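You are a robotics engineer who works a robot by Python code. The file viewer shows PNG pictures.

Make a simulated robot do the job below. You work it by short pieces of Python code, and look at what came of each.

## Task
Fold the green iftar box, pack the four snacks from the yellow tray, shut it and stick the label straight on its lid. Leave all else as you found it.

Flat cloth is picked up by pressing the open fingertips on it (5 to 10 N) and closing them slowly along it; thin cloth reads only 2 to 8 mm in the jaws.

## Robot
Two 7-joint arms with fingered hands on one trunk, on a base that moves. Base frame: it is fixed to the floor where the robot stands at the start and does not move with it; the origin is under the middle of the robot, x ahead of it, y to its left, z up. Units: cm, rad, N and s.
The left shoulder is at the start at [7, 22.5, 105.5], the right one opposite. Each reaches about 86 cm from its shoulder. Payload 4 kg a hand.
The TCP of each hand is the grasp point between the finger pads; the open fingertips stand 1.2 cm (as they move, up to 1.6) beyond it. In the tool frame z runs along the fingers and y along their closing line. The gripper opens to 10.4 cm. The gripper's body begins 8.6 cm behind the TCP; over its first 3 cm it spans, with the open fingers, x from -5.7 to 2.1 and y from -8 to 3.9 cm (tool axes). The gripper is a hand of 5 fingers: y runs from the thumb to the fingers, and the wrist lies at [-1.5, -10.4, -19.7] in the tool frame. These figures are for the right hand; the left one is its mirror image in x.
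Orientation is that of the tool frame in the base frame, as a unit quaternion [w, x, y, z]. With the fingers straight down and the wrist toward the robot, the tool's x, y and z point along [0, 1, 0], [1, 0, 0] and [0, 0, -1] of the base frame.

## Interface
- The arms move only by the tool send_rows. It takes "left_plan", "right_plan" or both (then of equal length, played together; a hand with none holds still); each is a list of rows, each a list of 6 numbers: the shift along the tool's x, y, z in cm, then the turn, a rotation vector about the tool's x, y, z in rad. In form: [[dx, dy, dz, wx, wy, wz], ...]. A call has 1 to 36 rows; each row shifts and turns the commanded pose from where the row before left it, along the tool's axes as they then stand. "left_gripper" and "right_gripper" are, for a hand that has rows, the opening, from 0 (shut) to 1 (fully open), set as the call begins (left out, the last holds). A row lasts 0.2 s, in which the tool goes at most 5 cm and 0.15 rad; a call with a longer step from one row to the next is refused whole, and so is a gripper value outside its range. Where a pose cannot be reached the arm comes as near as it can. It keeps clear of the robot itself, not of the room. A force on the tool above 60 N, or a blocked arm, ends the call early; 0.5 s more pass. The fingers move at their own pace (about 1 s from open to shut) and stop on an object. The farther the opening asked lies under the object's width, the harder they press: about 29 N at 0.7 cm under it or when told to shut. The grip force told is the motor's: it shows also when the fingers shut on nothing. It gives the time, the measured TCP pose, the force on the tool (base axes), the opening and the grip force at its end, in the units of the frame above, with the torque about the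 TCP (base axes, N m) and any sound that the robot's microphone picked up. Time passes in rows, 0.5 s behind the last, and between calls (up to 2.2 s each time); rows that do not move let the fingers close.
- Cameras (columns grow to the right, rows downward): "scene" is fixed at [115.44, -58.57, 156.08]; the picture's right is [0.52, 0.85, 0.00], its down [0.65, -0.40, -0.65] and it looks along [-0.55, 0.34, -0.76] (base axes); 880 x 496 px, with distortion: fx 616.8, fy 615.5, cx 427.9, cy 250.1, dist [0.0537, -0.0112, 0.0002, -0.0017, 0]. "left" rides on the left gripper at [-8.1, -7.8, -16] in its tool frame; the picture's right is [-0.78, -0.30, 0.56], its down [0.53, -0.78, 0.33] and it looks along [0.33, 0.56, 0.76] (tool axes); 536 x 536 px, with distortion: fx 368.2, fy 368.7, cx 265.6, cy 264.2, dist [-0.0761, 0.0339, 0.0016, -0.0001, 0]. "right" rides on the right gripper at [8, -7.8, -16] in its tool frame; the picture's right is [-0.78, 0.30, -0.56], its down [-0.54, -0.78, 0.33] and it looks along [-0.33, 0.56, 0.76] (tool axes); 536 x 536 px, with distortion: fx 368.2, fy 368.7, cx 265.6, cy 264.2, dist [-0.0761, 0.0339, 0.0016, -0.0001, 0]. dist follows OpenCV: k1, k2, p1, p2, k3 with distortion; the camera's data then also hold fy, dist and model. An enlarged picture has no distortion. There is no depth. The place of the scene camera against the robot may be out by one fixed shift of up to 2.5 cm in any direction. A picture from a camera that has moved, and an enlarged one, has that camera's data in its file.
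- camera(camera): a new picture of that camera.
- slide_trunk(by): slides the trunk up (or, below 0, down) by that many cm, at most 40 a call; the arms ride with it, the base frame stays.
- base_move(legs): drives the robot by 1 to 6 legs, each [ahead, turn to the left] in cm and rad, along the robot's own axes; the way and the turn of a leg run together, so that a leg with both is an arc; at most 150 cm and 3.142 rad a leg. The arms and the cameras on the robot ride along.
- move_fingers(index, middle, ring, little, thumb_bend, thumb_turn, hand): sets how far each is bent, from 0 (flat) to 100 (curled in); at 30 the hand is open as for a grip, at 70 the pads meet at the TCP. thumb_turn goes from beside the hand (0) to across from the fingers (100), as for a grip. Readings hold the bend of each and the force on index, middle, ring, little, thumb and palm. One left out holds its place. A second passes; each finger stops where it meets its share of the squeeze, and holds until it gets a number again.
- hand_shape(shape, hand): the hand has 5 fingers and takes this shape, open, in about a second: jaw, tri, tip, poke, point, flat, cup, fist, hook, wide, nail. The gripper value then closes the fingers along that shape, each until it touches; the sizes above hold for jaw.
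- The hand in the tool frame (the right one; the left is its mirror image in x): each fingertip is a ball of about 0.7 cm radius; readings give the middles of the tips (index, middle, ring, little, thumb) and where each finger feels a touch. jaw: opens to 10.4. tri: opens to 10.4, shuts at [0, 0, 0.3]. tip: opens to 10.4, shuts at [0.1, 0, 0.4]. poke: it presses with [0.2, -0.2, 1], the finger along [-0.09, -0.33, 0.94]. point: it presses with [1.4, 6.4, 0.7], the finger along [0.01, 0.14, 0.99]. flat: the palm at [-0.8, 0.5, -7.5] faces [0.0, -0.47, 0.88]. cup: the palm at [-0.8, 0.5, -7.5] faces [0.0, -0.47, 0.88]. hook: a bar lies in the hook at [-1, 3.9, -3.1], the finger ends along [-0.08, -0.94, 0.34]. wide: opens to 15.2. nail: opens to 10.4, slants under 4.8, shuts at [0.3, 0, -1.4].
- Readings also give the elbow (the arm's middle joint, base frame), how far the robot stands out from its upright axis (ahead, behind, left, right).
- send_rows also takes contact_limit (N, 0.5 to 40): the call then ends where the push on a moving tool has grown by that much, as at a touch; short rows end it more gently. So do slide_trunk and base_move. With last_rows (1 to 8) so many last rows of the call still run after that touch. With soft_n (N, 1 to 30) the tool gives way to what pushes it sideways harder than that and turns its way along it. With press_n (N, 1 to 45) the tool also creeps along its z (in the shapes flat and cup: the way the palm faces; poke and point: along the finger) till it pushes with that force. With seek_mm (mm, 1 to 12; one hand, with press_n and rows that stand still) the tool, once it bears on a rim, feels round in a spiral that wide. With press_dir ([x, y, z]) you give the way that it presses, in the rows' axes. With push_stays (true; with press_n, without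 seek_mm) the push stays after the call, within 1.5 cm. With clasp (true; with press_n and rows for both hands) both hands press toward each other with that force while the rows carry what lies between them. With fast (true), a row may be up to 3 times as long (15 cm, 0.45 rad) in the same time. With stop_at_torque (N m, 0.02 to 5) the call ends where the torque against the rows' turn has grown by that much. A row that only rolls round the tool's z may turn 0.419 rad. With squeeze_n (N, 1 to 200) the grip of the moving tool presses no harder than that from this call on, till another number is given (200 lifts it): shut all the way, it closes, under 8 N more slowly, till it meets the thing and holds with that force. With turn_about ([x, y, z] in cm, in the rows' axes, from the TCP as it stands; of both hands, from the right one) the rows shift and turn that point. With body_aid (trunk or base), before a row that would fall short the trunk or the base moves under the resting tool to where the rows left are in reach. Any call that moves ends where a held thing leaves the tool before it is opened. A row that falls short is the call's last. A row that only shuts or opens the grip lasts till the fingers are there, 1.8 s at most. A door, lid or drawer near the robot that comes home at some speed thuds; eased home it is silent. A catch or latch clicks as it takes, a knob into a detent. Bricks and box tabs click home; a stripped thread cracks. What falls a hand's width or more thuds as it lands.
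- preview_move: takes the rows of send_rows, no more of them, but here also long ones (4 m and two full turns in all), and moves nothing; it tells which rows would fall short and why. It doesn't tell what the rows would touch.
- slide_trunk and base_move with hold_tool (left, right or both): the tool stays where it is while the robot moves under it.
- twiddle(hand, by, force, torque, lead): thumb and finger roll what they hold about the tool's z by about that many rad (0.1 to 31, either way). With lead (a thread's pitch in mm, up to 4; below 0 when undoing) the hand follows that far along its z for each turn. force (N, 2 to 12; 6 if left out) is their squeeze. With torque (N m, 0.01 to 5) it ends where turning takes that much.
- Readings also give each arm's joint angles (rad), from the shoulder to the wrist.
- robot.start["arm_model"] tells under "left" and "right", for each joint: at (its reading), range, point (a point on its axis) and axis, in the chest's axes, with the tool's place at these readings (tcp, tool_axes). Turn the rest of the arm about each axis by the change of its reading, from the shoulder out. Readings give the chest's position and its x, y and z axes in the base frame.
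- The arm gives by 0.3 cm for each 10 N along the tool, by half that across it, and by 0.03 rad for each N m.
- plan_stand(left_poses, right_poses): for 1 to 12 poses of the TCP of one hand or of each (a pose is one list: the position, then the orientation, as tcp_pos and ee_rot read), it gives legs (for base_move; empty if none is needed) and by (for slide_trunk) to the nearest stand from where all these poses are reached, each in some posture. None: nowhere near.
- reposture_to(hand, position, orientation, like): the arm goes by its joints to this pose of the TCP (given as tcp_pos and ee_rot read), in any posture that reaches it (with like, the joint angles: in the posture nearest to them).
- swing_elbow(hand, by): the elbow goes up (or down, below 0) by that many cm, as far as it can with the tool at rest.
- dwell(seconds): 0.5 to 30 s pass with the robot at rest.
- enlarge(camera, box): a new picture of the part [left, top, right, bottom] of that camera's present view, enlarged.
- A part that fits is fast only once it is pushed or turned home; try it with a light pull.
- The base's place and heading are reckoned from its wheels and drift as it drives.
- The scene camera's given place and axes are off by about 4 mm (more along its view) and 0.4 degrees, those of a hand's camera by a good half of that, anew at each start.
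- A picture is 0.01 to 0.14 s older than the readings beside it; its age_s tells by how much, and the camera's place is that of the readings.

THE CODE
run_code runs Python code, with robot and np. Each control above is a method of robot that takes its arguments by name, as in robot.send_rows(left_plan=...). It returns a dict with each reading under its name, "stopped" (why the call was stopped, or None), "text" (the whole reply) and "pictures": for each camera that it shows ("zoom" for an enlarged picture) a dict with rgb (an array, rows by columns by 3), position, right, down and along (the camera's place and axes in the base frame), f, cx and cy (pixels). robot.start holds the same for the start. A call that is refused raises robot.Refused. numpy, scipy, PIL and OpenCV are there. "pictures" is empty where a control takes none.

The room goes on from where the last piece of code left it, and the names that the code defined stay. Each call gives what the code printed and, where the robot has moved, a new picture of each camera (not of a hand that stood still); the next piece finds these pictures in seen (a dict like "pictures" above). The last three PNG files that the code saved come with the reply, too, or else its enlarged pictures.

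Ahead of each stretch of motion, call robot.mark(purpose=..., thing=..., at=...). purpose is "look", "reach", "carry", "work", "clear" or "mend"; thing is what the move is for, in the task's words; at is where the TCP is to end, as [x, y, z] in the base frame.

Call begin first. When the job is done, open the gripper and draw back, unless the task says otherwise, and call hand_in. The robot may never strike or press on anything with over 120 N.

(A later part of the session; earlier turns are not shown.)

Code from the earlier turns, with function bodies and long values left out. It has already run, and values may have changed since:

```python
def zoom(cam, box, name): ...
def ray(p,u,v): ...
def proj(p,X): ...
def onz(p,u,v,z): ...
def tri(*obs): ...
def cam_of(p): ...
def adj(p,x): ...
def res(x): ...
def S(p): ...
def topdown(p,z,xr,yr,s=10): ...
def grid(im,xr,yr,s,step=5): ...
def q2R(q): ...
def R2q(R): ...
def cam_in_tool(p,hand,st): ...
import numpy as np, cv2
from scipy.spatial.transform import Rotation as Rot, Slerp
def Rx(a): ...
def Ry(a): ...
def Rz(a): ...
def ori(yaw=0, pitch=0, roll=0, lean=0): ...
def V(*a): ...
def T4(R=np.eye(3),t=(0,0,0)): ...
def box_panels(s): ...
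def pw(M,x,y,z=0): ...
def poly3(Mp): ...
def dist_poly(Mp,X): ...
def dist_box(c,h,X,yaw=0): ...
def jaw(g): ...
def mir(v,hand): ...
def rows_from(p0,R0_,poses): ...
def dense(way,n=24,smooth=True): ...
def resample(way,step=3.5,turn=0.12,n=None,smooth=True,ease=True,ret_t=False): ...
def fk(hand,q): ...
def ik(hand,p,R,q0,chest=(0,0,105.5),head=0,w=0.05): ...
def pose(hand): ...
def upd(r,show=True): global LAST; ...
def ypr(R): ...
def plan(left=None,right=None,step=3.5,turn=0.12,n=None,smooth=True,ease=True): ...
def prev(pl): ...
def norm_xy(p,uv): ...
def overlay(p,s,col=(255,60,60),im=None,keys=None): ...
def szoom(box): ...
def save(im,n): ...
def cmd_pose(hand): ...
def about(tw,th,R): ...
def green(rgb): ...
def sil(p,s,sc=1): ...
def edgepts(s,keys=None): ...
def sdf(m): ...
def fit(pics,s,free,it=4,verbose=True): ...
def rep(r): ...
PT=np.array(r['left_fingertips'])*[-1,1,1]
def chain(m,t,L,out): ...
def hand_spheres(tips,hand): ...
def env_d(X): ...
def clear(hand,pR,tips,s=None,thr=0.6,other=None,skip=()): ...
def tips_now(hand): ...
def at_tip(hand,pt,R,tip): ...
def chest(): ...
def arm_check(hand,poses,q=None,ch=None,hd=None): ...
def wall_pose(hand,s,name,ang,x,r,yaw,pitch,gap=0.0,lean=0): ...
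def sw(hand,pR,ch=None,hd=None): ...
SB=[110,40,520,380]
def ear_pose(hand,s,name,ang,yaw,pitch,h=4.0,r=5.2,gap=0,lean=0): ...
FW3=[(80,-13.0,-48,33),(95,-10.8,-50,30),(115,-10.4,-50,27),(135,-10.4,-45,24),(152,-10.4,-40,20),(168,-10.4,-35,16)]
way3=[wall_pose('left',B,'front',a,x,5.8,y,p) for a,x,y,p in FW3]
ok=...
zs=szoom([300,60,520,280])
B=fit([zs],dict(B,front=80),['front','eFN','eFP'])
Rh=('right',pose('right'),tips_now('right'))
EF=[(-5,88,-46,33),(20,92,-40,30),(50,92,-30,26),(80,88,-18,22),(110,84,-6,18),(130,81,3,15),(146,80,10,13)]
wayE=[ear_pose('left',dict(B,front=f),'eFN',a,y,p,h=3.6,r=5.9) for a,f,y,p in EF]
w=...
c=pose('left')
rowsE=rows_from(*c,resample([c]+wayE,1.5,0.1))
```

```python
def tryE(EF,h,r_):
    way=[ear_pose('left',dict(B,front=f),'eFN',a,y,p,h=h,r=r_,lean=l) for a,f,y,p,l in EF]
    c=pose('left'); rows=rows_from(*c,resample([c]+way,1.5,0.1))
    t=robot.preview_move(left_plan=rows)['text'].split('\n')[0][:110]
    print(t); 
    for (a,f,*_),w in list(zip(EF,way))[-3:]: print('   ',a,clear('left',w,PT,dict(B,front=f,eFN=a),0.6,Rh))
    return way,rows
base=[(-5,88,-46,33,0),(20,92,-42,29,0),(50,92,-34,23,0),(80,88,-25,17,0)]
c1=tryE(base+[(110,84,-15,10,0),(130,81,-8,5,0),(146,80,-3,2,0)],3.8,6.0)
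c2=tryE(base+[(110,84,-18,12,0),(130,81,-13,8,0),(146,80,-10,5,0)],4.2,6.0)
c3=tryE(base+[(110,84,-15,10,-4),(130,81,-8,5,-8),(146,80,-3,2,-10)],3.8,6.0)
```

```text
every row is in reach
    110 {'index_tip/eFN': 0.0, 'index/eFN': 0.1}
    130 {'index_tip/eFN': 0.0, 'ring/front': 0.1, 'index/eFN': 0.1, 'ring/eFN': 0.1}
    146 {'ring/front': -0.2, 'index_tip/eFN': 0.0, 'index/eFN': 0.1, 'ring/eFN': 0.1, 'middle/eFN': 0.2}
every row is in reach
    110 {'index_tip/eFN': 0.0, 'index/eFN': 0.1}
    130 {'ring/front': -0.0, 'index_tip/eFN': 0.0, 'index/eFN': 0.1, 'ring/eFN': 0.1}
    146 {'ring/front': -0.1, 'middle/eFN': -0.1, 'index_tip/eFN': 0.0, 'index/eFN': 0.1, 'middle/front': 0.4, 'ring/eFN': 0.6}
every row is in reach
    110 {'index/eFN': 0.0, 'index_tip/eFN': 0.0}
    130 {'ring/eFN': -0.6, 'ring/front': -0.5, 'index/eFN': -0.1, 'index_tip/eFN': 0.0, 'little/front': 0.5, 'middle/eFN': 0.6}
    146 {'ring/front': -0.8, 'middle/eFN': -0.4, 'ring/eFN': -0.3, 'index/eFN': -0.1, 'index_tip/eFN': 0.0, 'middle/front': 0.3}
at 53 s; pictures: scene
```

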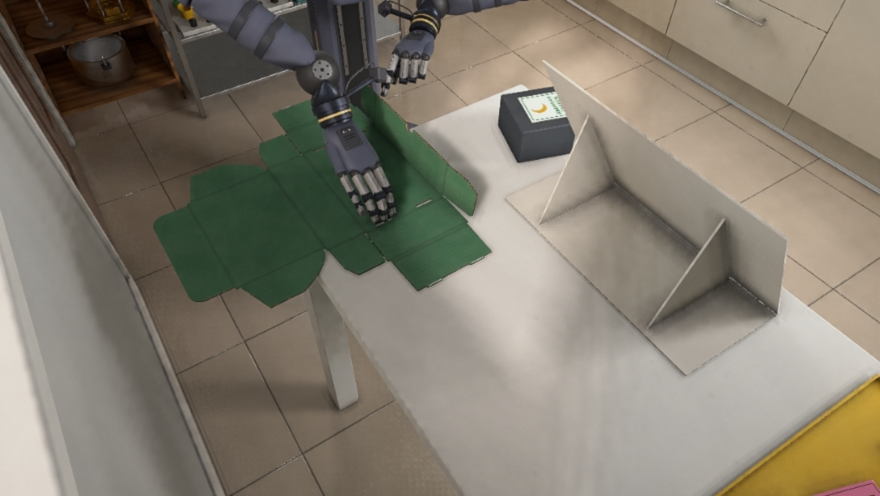

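```python
way,rows=tryE(base+[(110,84,-17,10,3),(130,81,-11,5,5),(146,80,-7,2,6)],4.4,6.0)
t=robot.preview_move(left_plan=rows)['text']
if t.startswith('every'):
    robot.mark(purpose='work',thing='green iftar box',at=list(map(float,way[-1][0])))
    r=upd(robot.send_rows(left_plan=rows+[[0]*6]*2))
    zs=szoom([300,60,520,280]); B=fit([zs],dict(B,front=80,eFN=146),['front'])
    save(overlay(zs,B,keys=['front','eFP','eFN']),'ov'); save(overlay(robot.camera(camera='left')['pictures']['left'],B,keys=['front','eFP','eFN','base']),'ov2')
```

```text
every row is in reach
    110 {'index_tip/eFN': 0.0, 'index/eFN': 0.1}
    130 {'index_tip/eFN': 0.0, 'index/eFN': 0.2}
    146 {'index_tip/eFN': 0.0, 'index/eFN': 0.2}
t 56.8 stopped: None
  left [24.62, -18.73, 83.55] ypl [-6.5  2.1  6.1] F [-0.8, -0.5, 0.9] w 9.6 ff [0.6, 0.0, 0.0, 0.0, 0.1, 0.0] elb [21.08, 11.89, 98.76] q [1.358, -0.269, -1.497, 1.646, 0.689, -1.894, 1.576]
  >> left_mean force: [-0.14, -0.54, 0.41] | left_touch: [[-1.03, 6.76, 0.55], -, -, -, -] | right_mean force: [0.66, -3.76, 18.2] | right_touch: [-, -, -, -, [0.08, -8.49, -1.09]]
{'front': 77.87} median err px 1.0
at 57 s; pictures: scene, left, ov.png, ov2.png
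```

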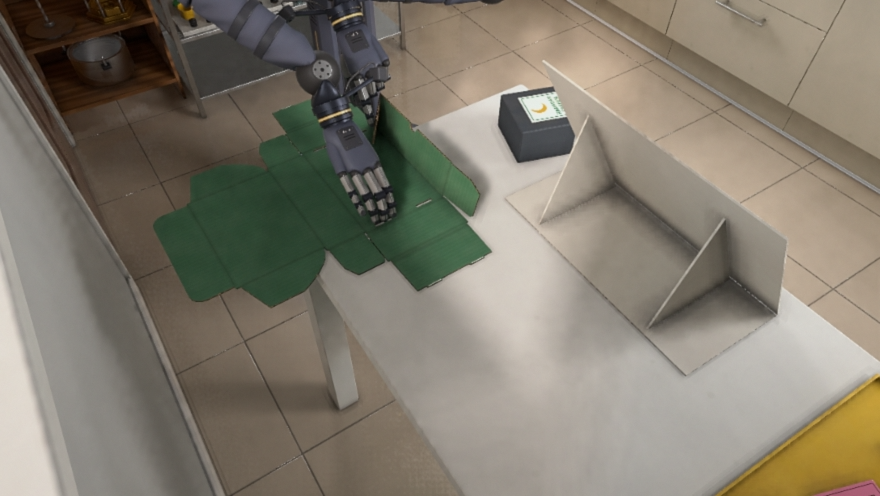

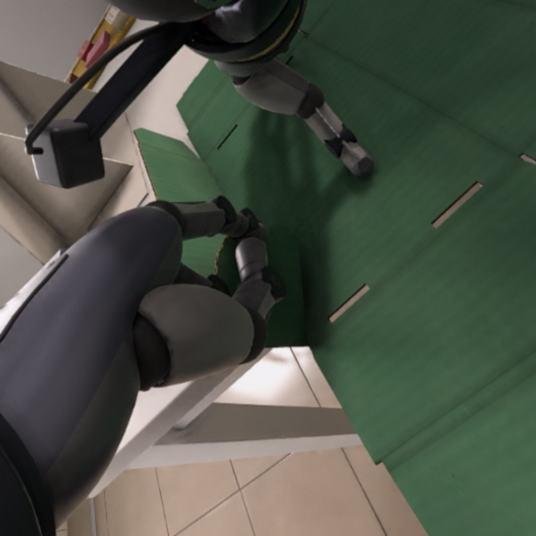

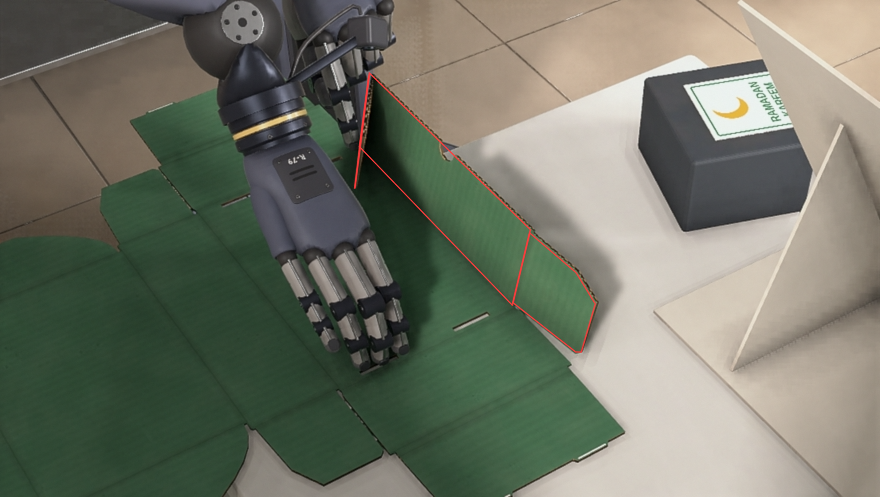

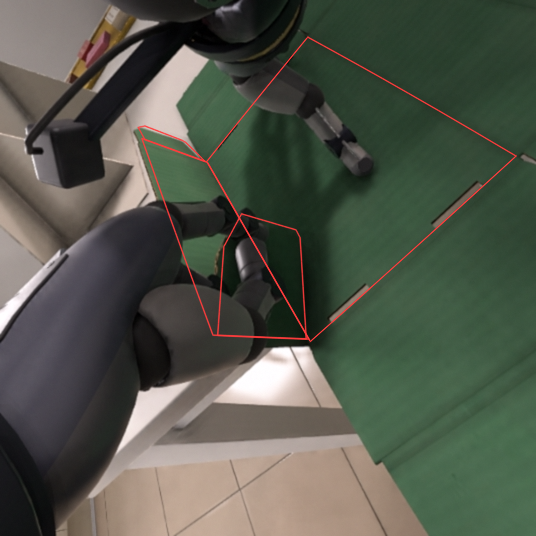

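```python
Bs=dict(B,front=82,eFN=80)
Pn=box_panels(Bs); Mb=Pn['base'][0]
N_,X_,r_=hand_spheres(PT,'left')
angs=np.arange(110,156,2.5)
PL={a:[v for k,v in box_panels(dict(Bs,back=a,lid=-8 if a>125 else 0)).items() if k in('back','lid','tuck','dN','dP','eBN','eBP')] for a in angs}
res_=[]
for Xp in(-4,0,4):
  for Yp in(0,2,3.5):
    for yaw in(-100,-85,-70,-50,-30,-10):
      for pit in(-15,-5,5,15,25):
        for ln in(-20,0,20,40):
            pR=at_tip('left',pw(Mb,Xp,Yp,0.85),ori(yaw,pit,0,ln),PT[0]); X=X_@pR[1].T+pR[0]
            if sw('left',pR)>62.5: continue
            m=N_!='index_tip'
            if (X[m,2]-r_[m]).min()<78.35: continue
            d=min((dist_poly(Pn[k],X)-r_-0.12).min() for k in('front','eFN'))
            if d<-0.3: continue
            best=0
            for a in angs:
                if min((dist_poly(Mp,X)-r_-0.12).min() for Mp in PL[a])<0: break
                best=a
            res_.append((best,Xp,Yp,yaw,pit,ln,round(d,1),sw('left',pR)))
res_.sort(reverse=True); 
for x in res_[:14]: print(x)
```

```text
(np.float64(137.5), 0, 2, -50, 5, 40, np.float64(-0.1), 48.6)
(np.float64(137.5), 0, 2, -70, -5, 40, np.float64(-0.2), 48.5)
(np.float64(135.0), 4, 2, -50, 5, 40, np.float64(-0.1), 50.9)
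(np.float64(135.0), 4, 2, -70, -5, 40, np.float64(-0.2), 51.0)
(np.float64(135.0), 4, 0, -85, -5, 0, np.float64(0.3), 62.5)
(np.float64(135.0), 0, 0, -30, 15, 20, np.float64(-0.0), 49.6)
(np.float64(135.0), 0, 0, -50, 5, 20, np.float64(0.5), 49.6)
(np.float64(135.0), 0, 0, -85, -5, 0, np.float64(0.3), 59.2)
(np.float64(135.0), -4, 2, -50, -5, 20, np.float64(-0.2), 48.7)
(np.float64(135.0), -4, 0, -70, -5, 0, np.float64(0.5), 53.1)
(np.float64(135.0), -4, 0, -85, -5, 0, np.float64(0.3), 56.1)
(np.float64(135.0), -4, 0, -85, -5, -20, np.float64(0.2), 61.8)
(np.float64(132.5), 4, 0, -50, 5, 20, np.float64(0.5), 52.3)
(np.float64(132.5), 4, 0, -70, -5, 0, np.float64(0.5), 59.3)
at 57 s; pictures: none, as the robot has not moved
```

```python
Lhold=at_tip('left',pw(Mb,1.5,0,0.85),ori(-82,-4),PT[0]); print(Lhold[0],sw('left',Lhold),clear('left',Lhold,PT,Bs,0.8))
Lh=('left',Lhold,PT)
BW=[(0,10.3,6.6,10,52,2.3),(15,10.3,6.5,14,51,1.2),(30,10.2,6.3,22,49,0.5),(50,10,6.0,32,45,0),(70,9.5,5.8,42,39,0),(90,9,5.8,48,33,0),(110,8.5,5.8,50,28,0),(130,8,5.8,50,24,0),(147,8,5.8,48,20,0)]
def lidang(a): return -max(0,(a-130)*1.6)
wayB=[wall_pose('right',Bs,'back',a,x,r_,y,p,g) for a,x,r_,y,p,g in BW]
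for (a,*_),w in zip(BW,wayB): print(a,w[0],sw('right',w),clear('right',w,PT,dict(Bs,back=a,lid=lidang(a)),0.6,Lh), clear('left',Lhold,PT,dict(Bs,back=a,lid=lidang(a)),0.3,skip=('base','table')))
```

```text
[ 39.98 -19.03  79.64] 59.5 {'index_tip/base': 0.0, 'thumb/front': 0.2, 'index_tip/table': 0.3, 'index/base': 0.7}
0 [ 24.76 -42.11  70.39] 41.6 {'index/eBN': 0.0, 'little/dN': 0.1, 'ring/dN': 0.4} {'thumb/front': 0.2}
15 [ 24.84 -42.58  73.31] 40.7 {'index/eBN': -0.3, 'index/back': -0.1, 'index/dN': -0.1, 'ring/dN': -0.0, 'index/lid': 0.2, 'middle/dN': 0.4, 'little/dN': 0.6} {'thumb/front': 0.2}
30 [ 25.11 -42.43  75.73] 41.0 {'index/dN': -0.8, 'index/back': -0.5, 'index/eBN': -0.3, 'index/lid': -0.3, 'middle/dN': -0.2, 'index_tip/back': 0.5, 'palm/dN': 0.5} {'thumb/front': 0.2}
50 [ 25.52 -41.49  78.1 ] 41.5 {'index/dN': -0.6, 'index/back': -0.4, 'index/lid': -0.4, 'index_tip/back': 0.0, 'index/eBN': -0.0} {'thumb/front': 0.2}
70 [ 26.29 -40.49  79.69] 42.6 {'index/back': 0.0, 'index_tip/back': 0.0, 'index/lid': 0.0, 'index/dN': 0.3} {'thumb/front': 0.2}
90 [ 26.92 -39.06  80.86] 42.5 {'index_tip/back': 0.0, 'index/back': 0.3, 'index/lid': 0.5} {'thumb/front': 0.2}
110 [ 27.33 -37.28  81.26] 41.2 {'index_tip/back': 0.0, 'index/back': 0.5} {'thumb/front': 0.2}
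130 [ 27.64 -35.5   80.89] 39.8 {'index_tip/back': 0.0, 'index/back': 0.6} {'thumb/front': 0.2}
147 [ 27.31 -34.19  80.17] 38.0 {'index_tip/back': 0.0} {'middle/lid': -0.2, 'index/lid': 0.1, 'thumb/front': 0.2, 'palm/lid': 0.2}
at 57 s; pictures: none, as the robot has not moved
```

```python
def both_check(pl,starts,tipsL,tipsR,s,thr=0.5,every=1):
    def integ(st,rows):
        p,R=st; out=[]
        for w in rows:
            p=p+R@np.array(w[:3]); R=R@Rot.from_rotvec(w[3:]).as_matrix(); out.append((p,R))
        return out
    n=len(next(iter(pl.values())))
    Lp=integ(starts['left'],pl['left_plan']) if 'left_plan' in pl else [starts['left']]*n
    Rp=integ(starts['right'],pl['right_plan']) if 'right_plan' in pl else [starts['right']]*n
    for i in range(0,n,every):
        a=clear('left',Lp[i],tipsL,s,thr,('right',Rp[i],tipsR)) if 'left_plan' in pl else {}
        b=clear('right',Rp[i],tipsR,s,thr,('left',Lp[i],tipsL)) if 'right_plan' in pl else {}
        if a or b: print(i+1,'L',dict(list(a.items())[:4]),'R',dict(list(b.items())[:4]))
def plan2(starts,left=None,right=None,step=3.5,turn=0.12,n=None,smooth=True,ease=True):
    W={h:[starts[h]]+list(w) for h,w in(('left',left),('right',right)) if w is not None}
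    if n is None: n=max(len(resample(w,step,turn,None,smooth,ease)) for w in W.values())
    return {h+'_plan':rows_from(*starts[h],resample(w,step,turn,n,smooth,ease)) for h,w in W.items()}
def starts(): return {h:cmd_pose(h) for h in('left','right')}
def pv(pl):
    t=robot.preview_move(**pl)['text']; ok=t.startswith('every row'); print('preview:',' | '.join(l[:330] for l in t.split('\n') if 'fingertips at the last' not in l)); return ok
w=ear_pose('left',dict(B,front=77),'eFN',160,-7,2,h=4.4,r=6.0,lean=7)
robot.mark(purpose='work',thing='green iftar box',at=list(map(float,w[0])))
r=upd(robot.send_rows(**plan2(starts(),left=[w],step=0.6),contact_limit=4))
st_=starts()
wl=[ear_pose('left',dict(B,front=80),'eFN',125,-14,4,h=6.0,r=6.0,lean=4),(V(23.5,-19.5,89),ori(-30,5)),(V(30,-18.5,90),ori(-55,2)),(Lhold[0]+V(-1.5,0,6),ori(-78,-3))]
wr=[(st_['right'][0]+V(0,-1.5,5),ori(0,5)),(V(33,-39,87),ori(6,16)),(V(25,-44,86),ori(12,30))]
pl=plan2(st_,left=wl,right=wr,step=3,turn=0.12)
both_check(pl,st_,PT,tips_now('right'),dict(Bs),0.5); print([sw('right',w) for w in wr]); ok=pv(pl)
```

```text
t 58.1 stopped: None
  left [25.15, -17.44, 83.36] ypl [-6.7  1.7  5.9] F [-0.1, -0.5, 1.2] w 9.6 ff [0.4, 0.1, 0.1, 0.0, 0.0, 0.1] elb [22.19, 13.37, 101.49] q [1.443, -0.218, -1.567, 1.676, 0.792, -1.808, 1.641]
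  >> left_touch: [[-1.0, 6.66, 0.39], -, -, -, -] | right_touch: [-, -, -, -, [-0.15, -8.43, -1.13]]
1 L {'thumb/eFN': 0.0} R {'thumb_tip/base': 0.0, 'thumb_tip/table': 0.4}
[40.0, 33.6, 32.3]
preview: every row is in reach
at 58 s; pictures: scene, left
```

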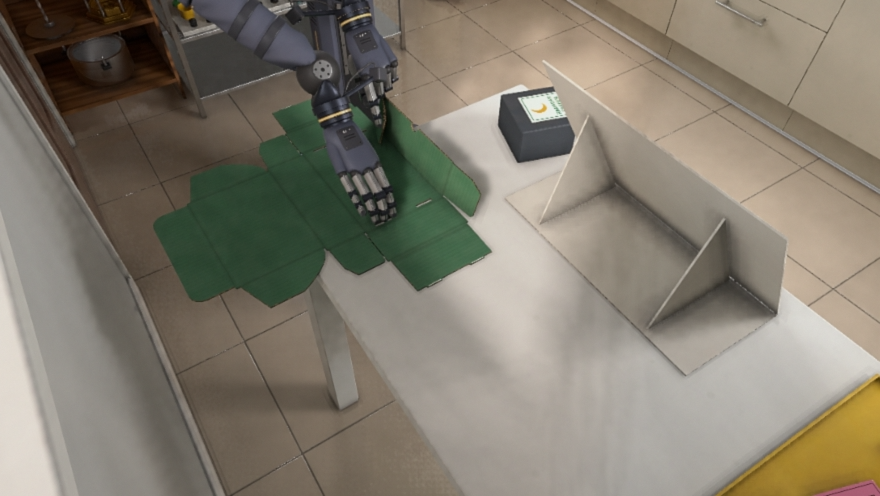

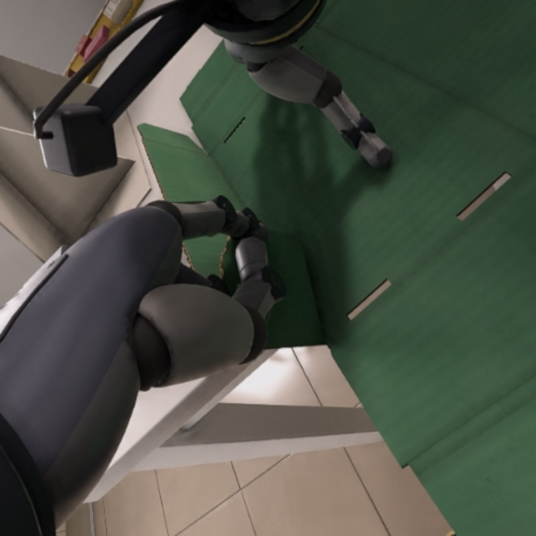

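```python
SHOW=['left','right']
robot.mark(purpose='reach',thing='green iftar box',at=list(map(float,wl[-1][0])))
r=upd(robot.send_rows(**pl))
r=upd(robot.hand_shape(shape='point',hand='right'),False); print(r['right_fingertips'])
zs=szoom(SB); B=fit([zs],dict(Bs),['x','y','yaw','front'])
save(overlay(zs,B),'ov'); save(overlay(robot.camera(camera='right')['pictures']['right'],B),'ov2')
```

```text
t 61.6 stopped: None
  left [38.59, -18.78, 85.42] ypl [-76.8  -2.5  -0.9] F [0.2, 1.5, -0.3] w 0.0 ff [0.1, 0.0, 0.0, 0.0, 0.0, 0.0] elb [23.33, 18.43, 103.77] q [1.506, -0.066, -1.463, 1.084, 1.604, -1.054, -0.227]
  right [25.3, -43.93, 86.31] ypl [12.5 29.7 -1. ] F [-0.2, -0.1, 0.3] w 15.24 ff [0.1, 0.0, 0.1, 0.0, 0.1, 0.1] elb [-21.2, -53.05, 110.53] q [1.169, 2.032, -1.588, 2.218, 0.213, 0.005, 1.248]
[[1.35, 6.65, -0.07], [-0.97, -0.81, -5.18], [-2.46, -1.12, -5.73], [-3.71, -1.01, -6.11], [1.9, 3.24, -2.63]]
{'x': 38.45, 'y': -24.89, 'yaw': 1.54, 'front': 75.04} median err px 0.65
at 63 s; pictures: scene, right, left, ov.png, ov2.png
```

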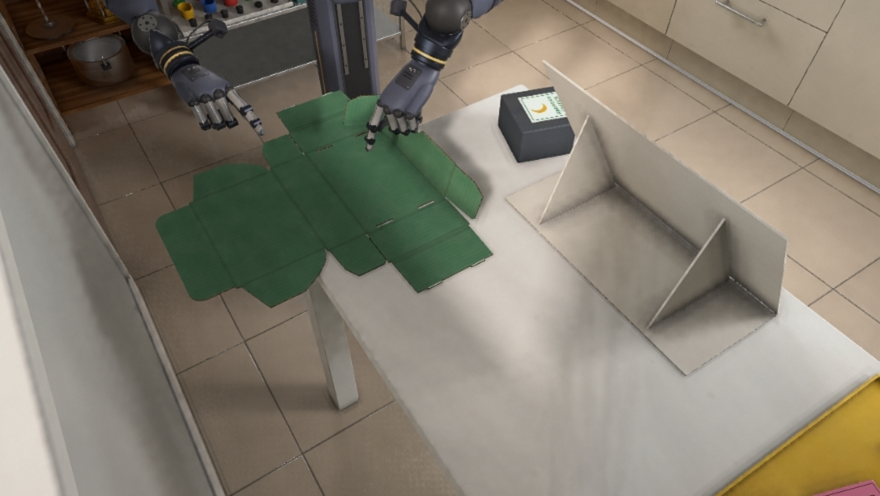

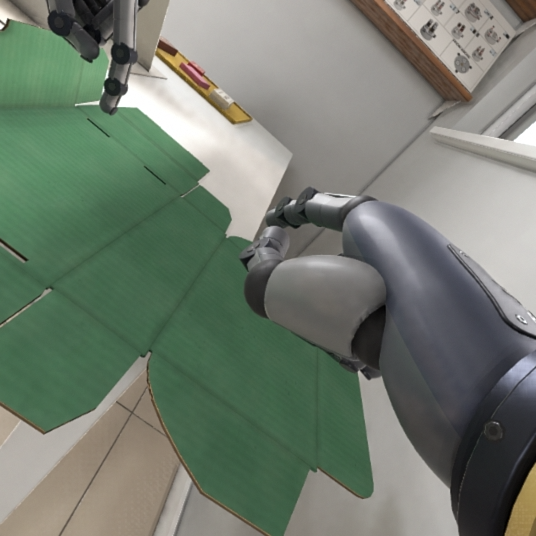

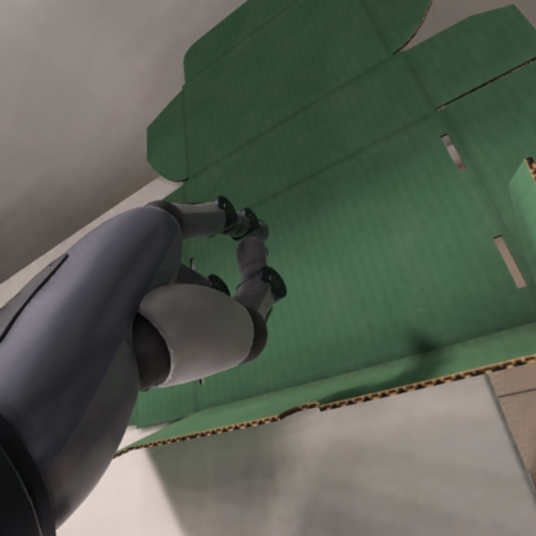

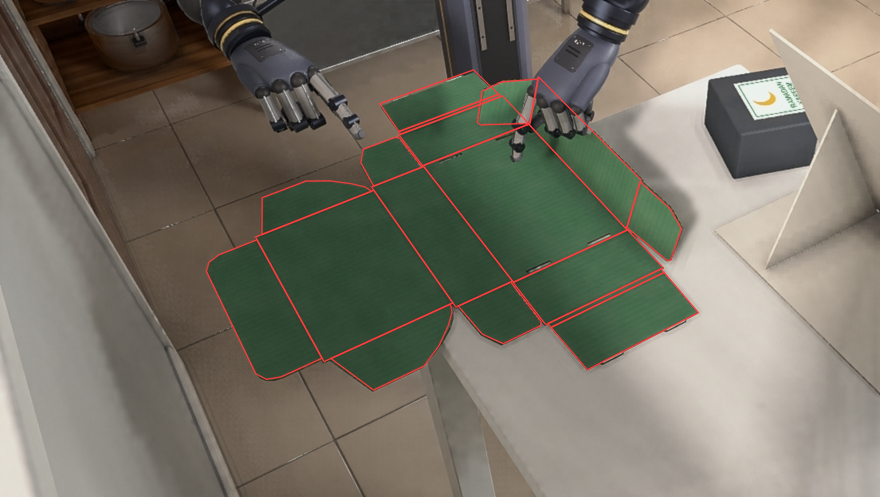

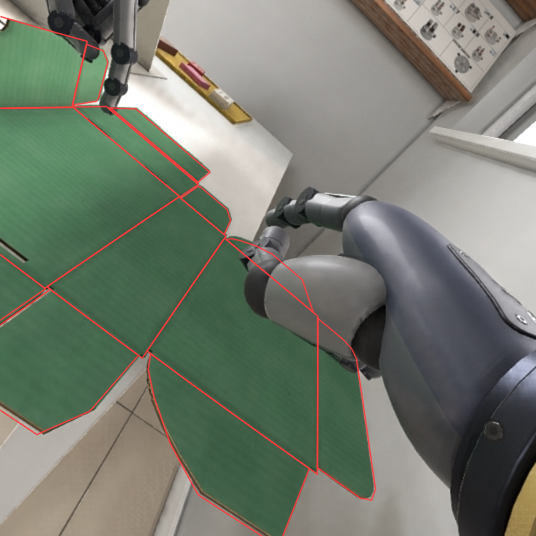

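```python
B.update(eFN=78,eFP=-6)
Mb=box_panels(B)['base'][0]
r=robot.preview_move(right_plan=[[0]*6]); 
Lhold=at_tip('left',pw(Mb,1.5,0.3,0.9),ori(-82,-4),PT[0]); Lh=('left',Lhold,PT)
wayB=[wall_pose('right',B,'back',a,x,r_,y,p,g) for a,x,r_,y,p,g in BW]
K=box_panels(B)['back'][0]
wr=[at_tip('right',pw(K,16.5,9.5,5),ori(11,42),PT[0]),at_tip('right',pw(K,18,9.2,-0.5),ori(10,50),PT[0]),at_tip('right',pw(K,16.5,8.5,-3.3),ori(10,52),PT[0]),wayB[0]]
st_=starts()
pl=plan2(st_,left=[(Lhold[0]+V(-0.3,0,2.5),Lhold[1]),Lhold],right=wr,step=2.8,turn=0.11)
both_check(pl,st_,PT,PT,B,0.6); print([sw('right',w) for w in wr])
full=dict(right_plan=pl['right_plan']+rows_from(*wayB[0],resample(wayB,1.6,0.1)))
if pv(pl) and pv(full):
    robot.mark(purpose='reach',thing='green iftar box',at=list(map(float,wayB[0][0])))
    r=upd(robot.send_rows(**pl)); print(r['right_fingertips'])
    robot.mark(purpose='work',thing='green iftar box',at=list(map(float,Lhold[0])))
    SHOW=['left']; r=upd(robot.send_rows(left_plan=[[0]*6]*4,press_n=16,push_stays=True)); print(r['left_fingertips'])
```

```text
10 L {'index_tip/base': 0.4} R {'index/eBN': 0.3}
11 L {'index_tip/base': 0.1, 'index_tip/table': 0.4} R {'little/dN': 0.0, 'index/eBN': 0.1, 'ring/dN': 0.3}
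[34.1, 39.1, 41.5, 41.6]
preview: every row is in reach
preview: every row is in reach
t 68.9 stopped: None
  left [40.15, -18.48, 79.83] ypl [-81.4  -4.5  -0. ] F [0.6, -0.2, -0.5] w 0.0 ff [0.0, 0.1, 0.0, 0.0, 0.0, 0.0] elb [22.78, 16.2, 100.85] q [1.414, -0.127, -1.466, 0.916, 1.606, -1.052, -0.447]
  right [24.84, -41.27, 70.41] ypl [ 9.9 51.6  0.9] F [0.3, -0.6, 1.4] w 0.0 ff [0.2, 0.0, 0.0, 0.0, 0.1, 0.1] elb [-7.63, -55.63, 102.19] q [0.478, 1.52, -1.665, 1.874, 1.548, 1.131, -0.302]
[[1.33, 6.27, 0.07], [-0.92, -0.73, -5.63], [-2.48, -1.01, -6.23], [-3.69, -0.93, -6.71], [1.79, 3.12, -2.67]]
t 70.2 stopped: None
  left [40.28, -18.47, 79.09] ypl [-81.3  -2.8  -0.4] F [-0.2, 4.5, 13.2] w 9.61 ff [13.1, 0.0, 0.1, 0.0, 0.0, 0.0] elb [22.61, 16.56, 99.78] q [1.386, -0.12, -1.452, 0.913, 1.606, -1.026, -0.468]
  >> left_mean force: [-0.49, 2.91, 8.58] | left_touch: [[-1.39, 6.71, 0.47], -, -, -, -] | right_mean force: [-0.09, -0.07, -0.19]
[[-1.41, 6.24, -0.11], [0.86, -0.73, -5.86], [2.48, -0.9, -6.3], [3.71, -1.03, -6.69], [-1.8, 3.15, -2.64]]
at 70 s; pictures: scene, right, left
```

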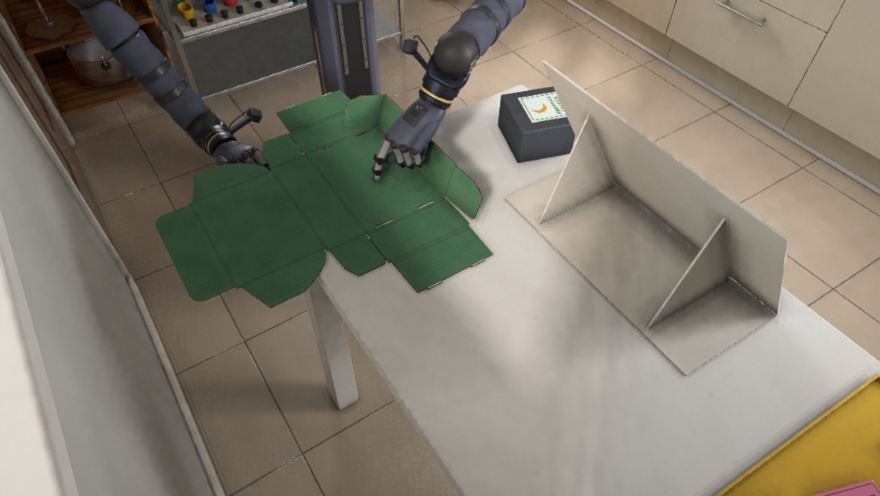

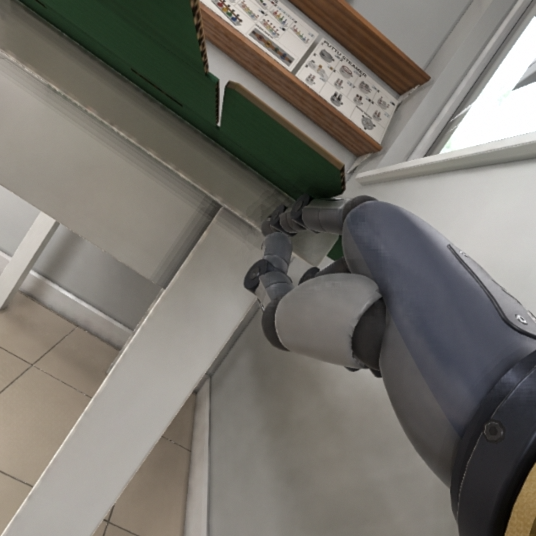

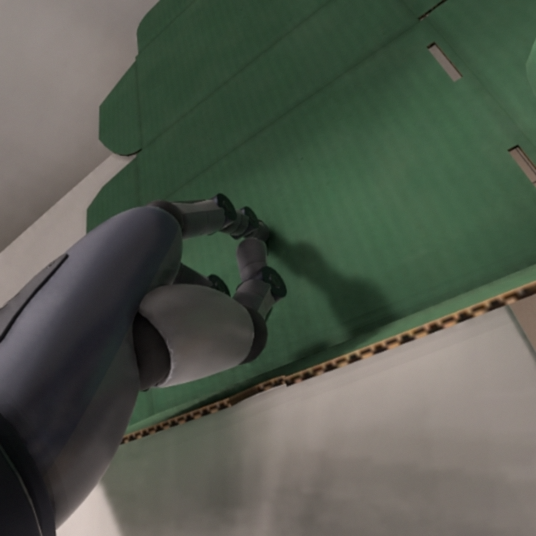

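```python
PT=np.array([[1.33,6.25,0.08],[-0.92,-0.73,-5.7],[-2.48,-1.0,-6.25],[-3.7,-0.95,-6.7],[1.8,3.12,-2.66]])
B=fit([szoom(SB)],B,['x','y','yaw','front'])
BW2=BW[1:7]+[(126,8,5.8,50,24,0)]
wayB=[wall_pose('right',B,'back',a,x,r_,y,p,g) for a,x,r_,y,p,g in BW2]
robot.mark(purpose='work',thing='green iftar box',at=list(map(float,wayB[-1][0])))
SHOW=['left','right']
r=upd(robot.send_rows(**plan2(starts(),right=wayB,step=1.3,turn=0.09)))
SB=[110,10,520,330]
zs=szoom(SB); B=fit([zs],dict(B,back=124),['x','y','yaw','back','lid'])
save(overlay(zs,B),'ov')
```

```text
{'x': 38.44, 'y': -24.89, 'yaw': 1.55, 'front': 75.92} median err px 0.74
t 73.5 stopped: None
  left [40.31, -18.71, 79.16] ypl [-81.2  -2.   -0.5] F [0.1, 2.4, 16.5] w 0.0 ff [16.0, 0.0, 0.1, 0.1, 0.0, 0.0] elb [22.83, 16.51, 99.53] q [1.381, -0.12, -1.447, 0.911, 1.606, -1.016, -0.475]
  right [28.18, -35.6, 81.11] ypl [49.5 24.2 -0.2] F [-0.8, -3.4, 0.3] w 0.0 ff [2.6, 0.0, 0.1, 0.0, 0.1, 0.1] elb [-8.69, -55.7, 109.3] q [0.291, 1.719, -0.759, 1.915, -0.204, 0.52, 1.47]
  >> left_touch: [[-1.36, 6.67, 0.54], -, -, -, -] | right_touch: [[2.03, 7.42, 0.24], -, -, -, -]
{'x': 38.45, 'y': -25.1, 'yaw': 0.36, 'back': 128.04, 'lid': -3.26} median err px 0.47
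at 74 s; pictures: scene, right, left, ov.png
```

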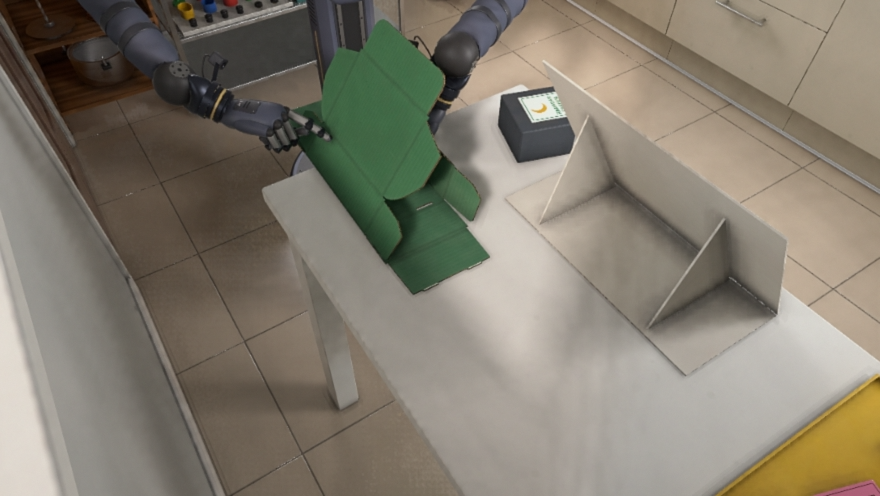

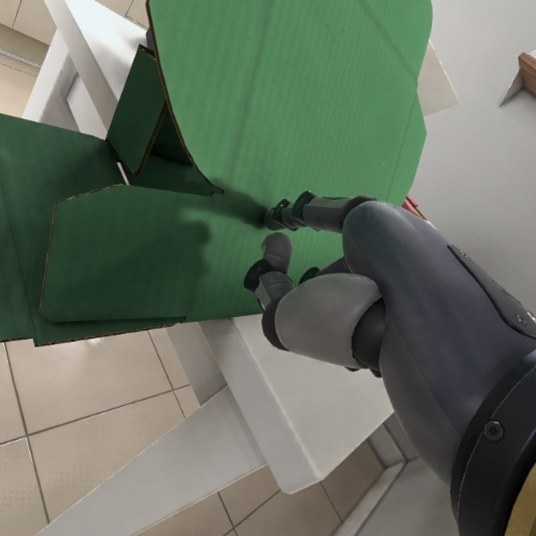

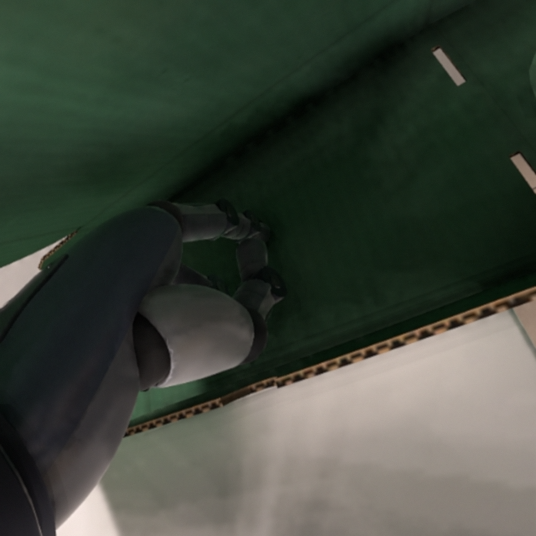

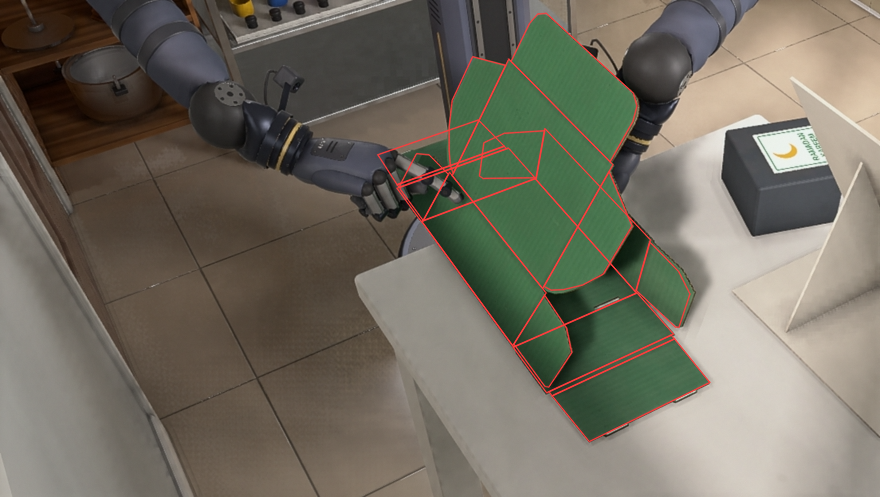

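```python
Bf=fit([szoom([340,130,520,280])],B,['front','eFP'])
w=[wall_pose('right',B,'back',a,8,5.8,y,p,0) for a,y,p in[(138,49,22),(153,48,19)]]
robot.mark(purpose='work',thing='green iftar box',at=list(map(float,w[-1][0])))
r=upd(robot.send_rows(**plan2(starts(),right=w,step=0.45,turn=0.09,ease=False),contact_limit=13))
r=upd(robot.dwell(seconds=2))
zs=szoom(SB); B=fit([zs],dict(B,back=146,lid=-22,front=Bf['front']),['x','y','yaw','back','lid','eBP'])
save(overlay(zs,B),'ov')
```

```text
{'front': 74.84, 'eFP': -9.63} median err px 1.0
t 75.5 stopped: stopped in row 6 (right hand): the force on the tool changed by as much as was asked; the commanded pose now lies on the row's line, as far along as the tool got
  left [40.33, -18.79, 79.0] ypl [-81.2  -2.   -0.5] F [-0.2, 2.2, 15.4] w 9.6 ff [15.7, 0.1, 0.0, 0.0, 0.0, 0.1] elb [22.83, 16.51, 99.53] q [1.381, -0.119, -1.449, 0.913, 1.606, -1.016, -0.473]
  right [28.15, -34.22, 80.79] ypl [47.7 23.  -1.3] F [-0.6, -4.9, 5.9] w 9.6 ff [7.8, 0.0, 0.0, 0.1, 0.0, 0.0] elb [-8.56, -55.17, 109.49] q [0.265, 1.726, -0.74, 1.986, -0.248, 0.41, 1.515]
  >> left_touch: [[-1.43, 6.7, 0.51], -, -, -, -] | right_touch: [[1.9, 6.57, 0.62], -, -, -, -]
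t 77.5 stopped: None
  left [40.35, -18.79, 79.01] ypl [-81.   -2.   -0.4] F [0.2, 3.6, 15.9] w 9.6 ff [15.8, 0.0, 0.0, 0.1, 0.1, 0.1] elb [22.83, 16.51, 99.53] q [1.381, -0.119, -1.449, 0.913, 1.604, -1.016, -0.471]
  right [28.07, -34.29, 80.65] ypl [47.9 22.9 -1.3] F [-2.3, -6.7, 4.9] w 0.01 ff [7.5, 0.1, 0.0, 0.0, 0.0, 0.0] elb [-8.56, -55.17, 109.49] q [0.262, 1.728, -0.738, 1.988, -0.253, 0.41, 1.517]
  >> left_mean force: [0.47, 1.93, 15.83] | left_touch: [[-1.35, 6.69, 0.5], -, -, -, -] | right_mean force: [-0.36, -5.49, 4.98] | right_touch: [[1.84, 6.69, 0.55], -, -, -, -]
{'x': 38.48, 'y': -25.07, 'yaw': 0.28, 'back': 139.22, 'lid': -8.39, 'eBP': 0.0} median err px 0.54
at 77 s; pictures: scene, right, left, ov.png
```

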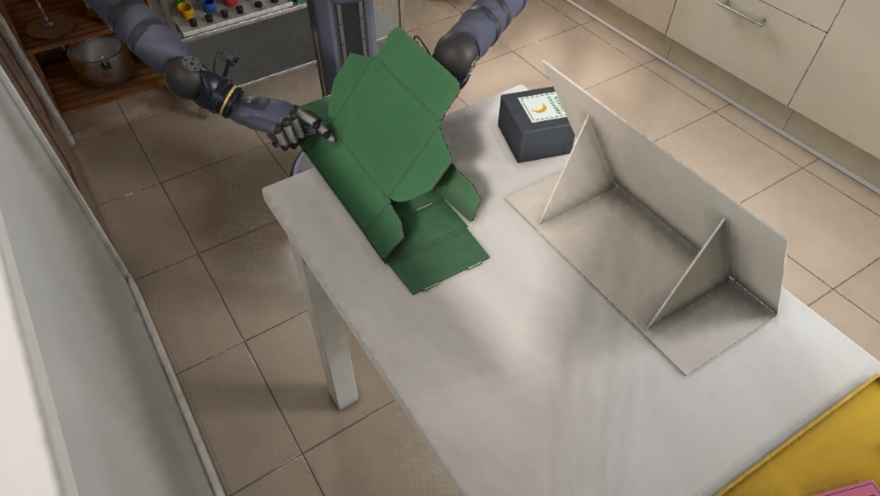

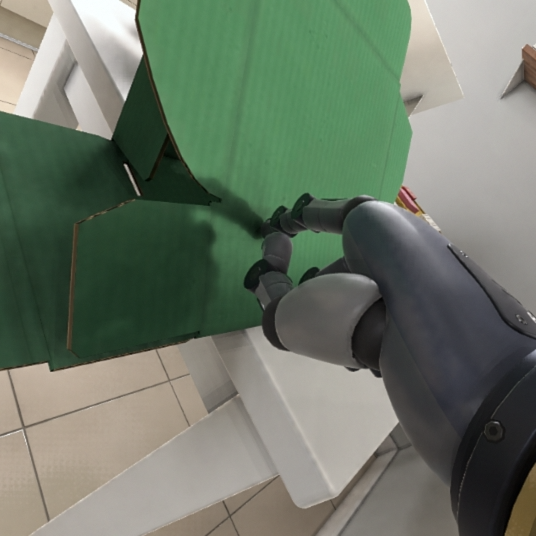

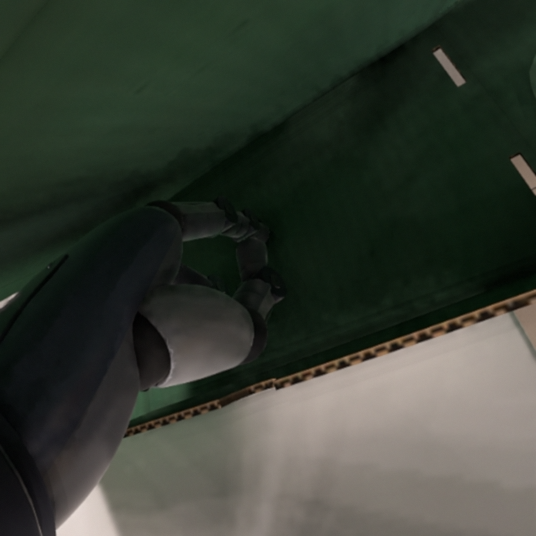

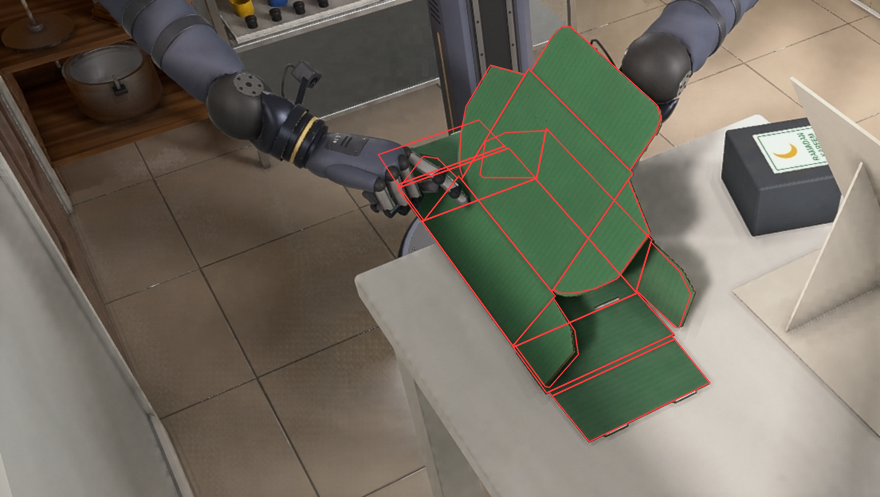

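```python
w=[wall_pose('right',B,'back',a,8,5.8,y,p,0) for a,y,p in[(152,48,19),(162,48,17)]]
robot.mark(purpose='work',thing='green iftar box',at=list(map(float,w[-1][0])))
r=upd(robot.send_rows(**plan2(starts(),right=w,step=0.2,turn=0.09,ease=False),contact_limit=12))
zs=szoom(SB); B=fit([zs],dict(B,back=146,lid=-18,eBP=-15),['x','y','yaw','back','lid','eBP'])
save(overlay(zs,B),'ov')
```

```text
t 79.5 stopped: stopped in row 7 (right hand): the force on the tool changed by as much as was asked; the commanded pose now lies on the row's line, as far along as the tool got
  left [40.35, -18.65, 79.1] ypl [-80.9  -2.   -0.4] F [1.3, 2.0, 15.3] w 9.6 ff [15.3, 0.0, 0.0, 0.1, 0.0, 0.1] elb [22.56, 16.39, 99.62] q [1.381, -0.117, -1.449, 0.915, 1.604, -1.016, -0.469]
  right [28.12, -33.8, 80.64] ypl [47.3 21.6  0. ] F [-1.8, -7.0, 5.7] w 0.01 ff [9.8, 0.0, 0.0, 0.0, 0.1, 0.0] elb [-8.54, -55.43, 109.47] q [0.208, 1.723, -0.674, 1.991, -0.323, 0.403, 1.618]
  >> left_touch: [[-1.41, 6.66, 0.56], -, -, -, -] | right_touch: [[1.95, 6.66, 0.62], -, -, -, -]
{'x': 38.56, 'y': -24.93, 'yaw': -0.34, 'back': 141.77, 'lid': -11.79, 'eBP': -13.43} median err px 0.56
at 79 s; pictures: scene, right, ov.png
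```

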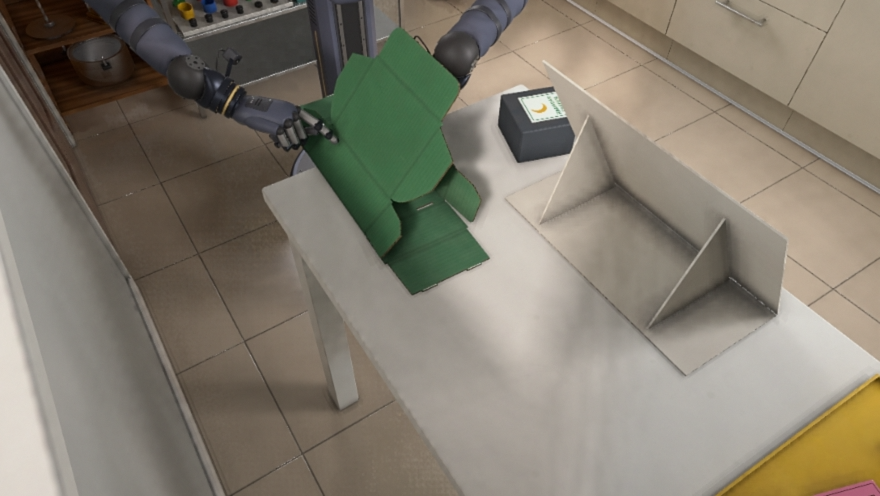

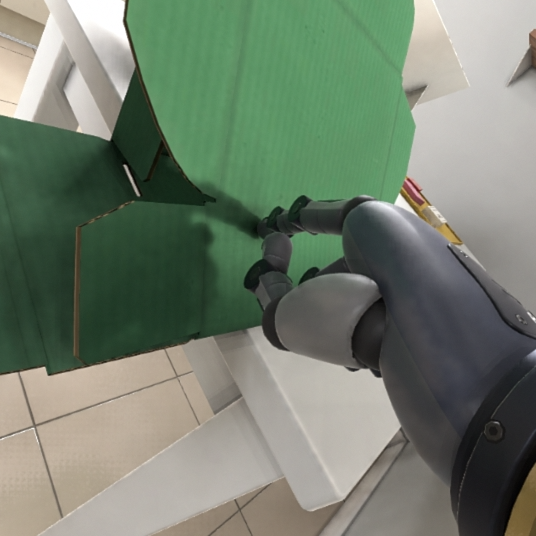

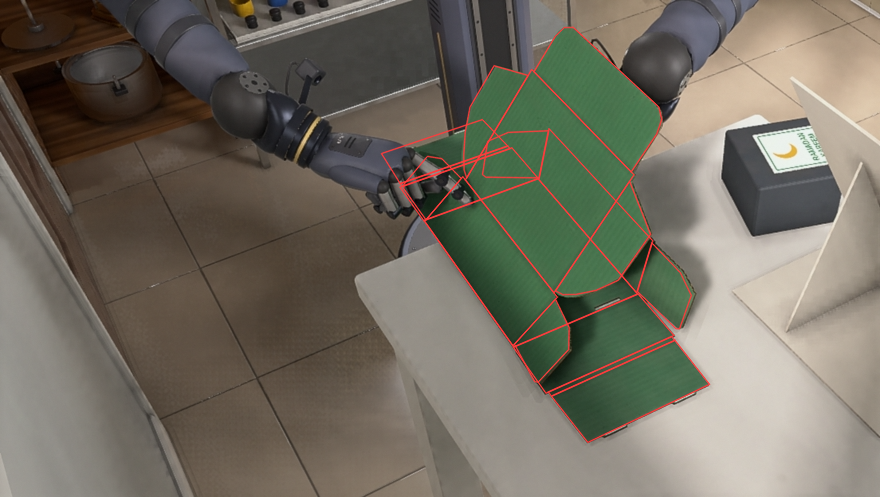

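```python
B.update(lid=0,eBN=-3,eBP=-3)
w=[wall_pose('right',B,'back',a,x,5.8,y,p,g) for a,x,y,p,g in[(135,8,48,23,0),(112,8.5,49,27,0),(90,9.5,48,32,0),(68,11.5,46,35,0.2)]]+[ear_pose('right',dict(B,back=66),'eBN',-4,44,35,h=3.8,r=5.8,gap=1.2)]
Lh=('left',pose('left'),PT)
print(w[-1][0],sw('right',w[-1]),clear('right',w[-1],PT,dict(B,back=62),1.0,Lh))
robot.mark(purpose='reach',thing='green iftar box',at=list(map(float,w[-1][0])))
r=upd(robot.send_rows(**plan2(starts(),right=w,step=1.4,turn=0.09)))
zs=szoom(SB); B=fit([zs],dict(B,back=72,lid=-3),['x','y','yaw','back','lid','front'])
save(overlay(zs,B),'ov')
```

```text
[ 18.1  -41.05  77.11] 40.8 {'index/eBN': 0.8}
t 82.9 stopped: None
  left [40.35, -18.62, 79.08] ypl [-81.3  -2.1  -0.4] F [0.2, 4.4, 16.1] w 9.6 ff [16.0, 0.0, 0.1, 0.0, 0.1, 0.0] elb [22.56, 16.39, 99.62] q [1.381, -0.117, -1.449, 0.915, 1.606, -1.016, -0.473]
  right [18.13, -41.19, 77.13] ypl [44.2 35.1 -0.3] F [0.5, 0.1, 0.6] w 9.62 ff [0.0, 0.0, 0.0, 0.0, 0.1, 0.1] elb [-12.75, -54.48, 112.25] q [0.525, 1.873, -1.473, 1.89, 0.559, 0.852, 0.538]
  >> left_touch: [[-1.35, 6.84, 0.55], -, -, -, -]
{'x': 38.62, 'y': -24.39, 'yaw': -1.44, 'back': 72.31, 'lid': 117.5, 'front': 79.21} median err px 0.9
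at 83 s; pictures: scene, right, ov.png
```

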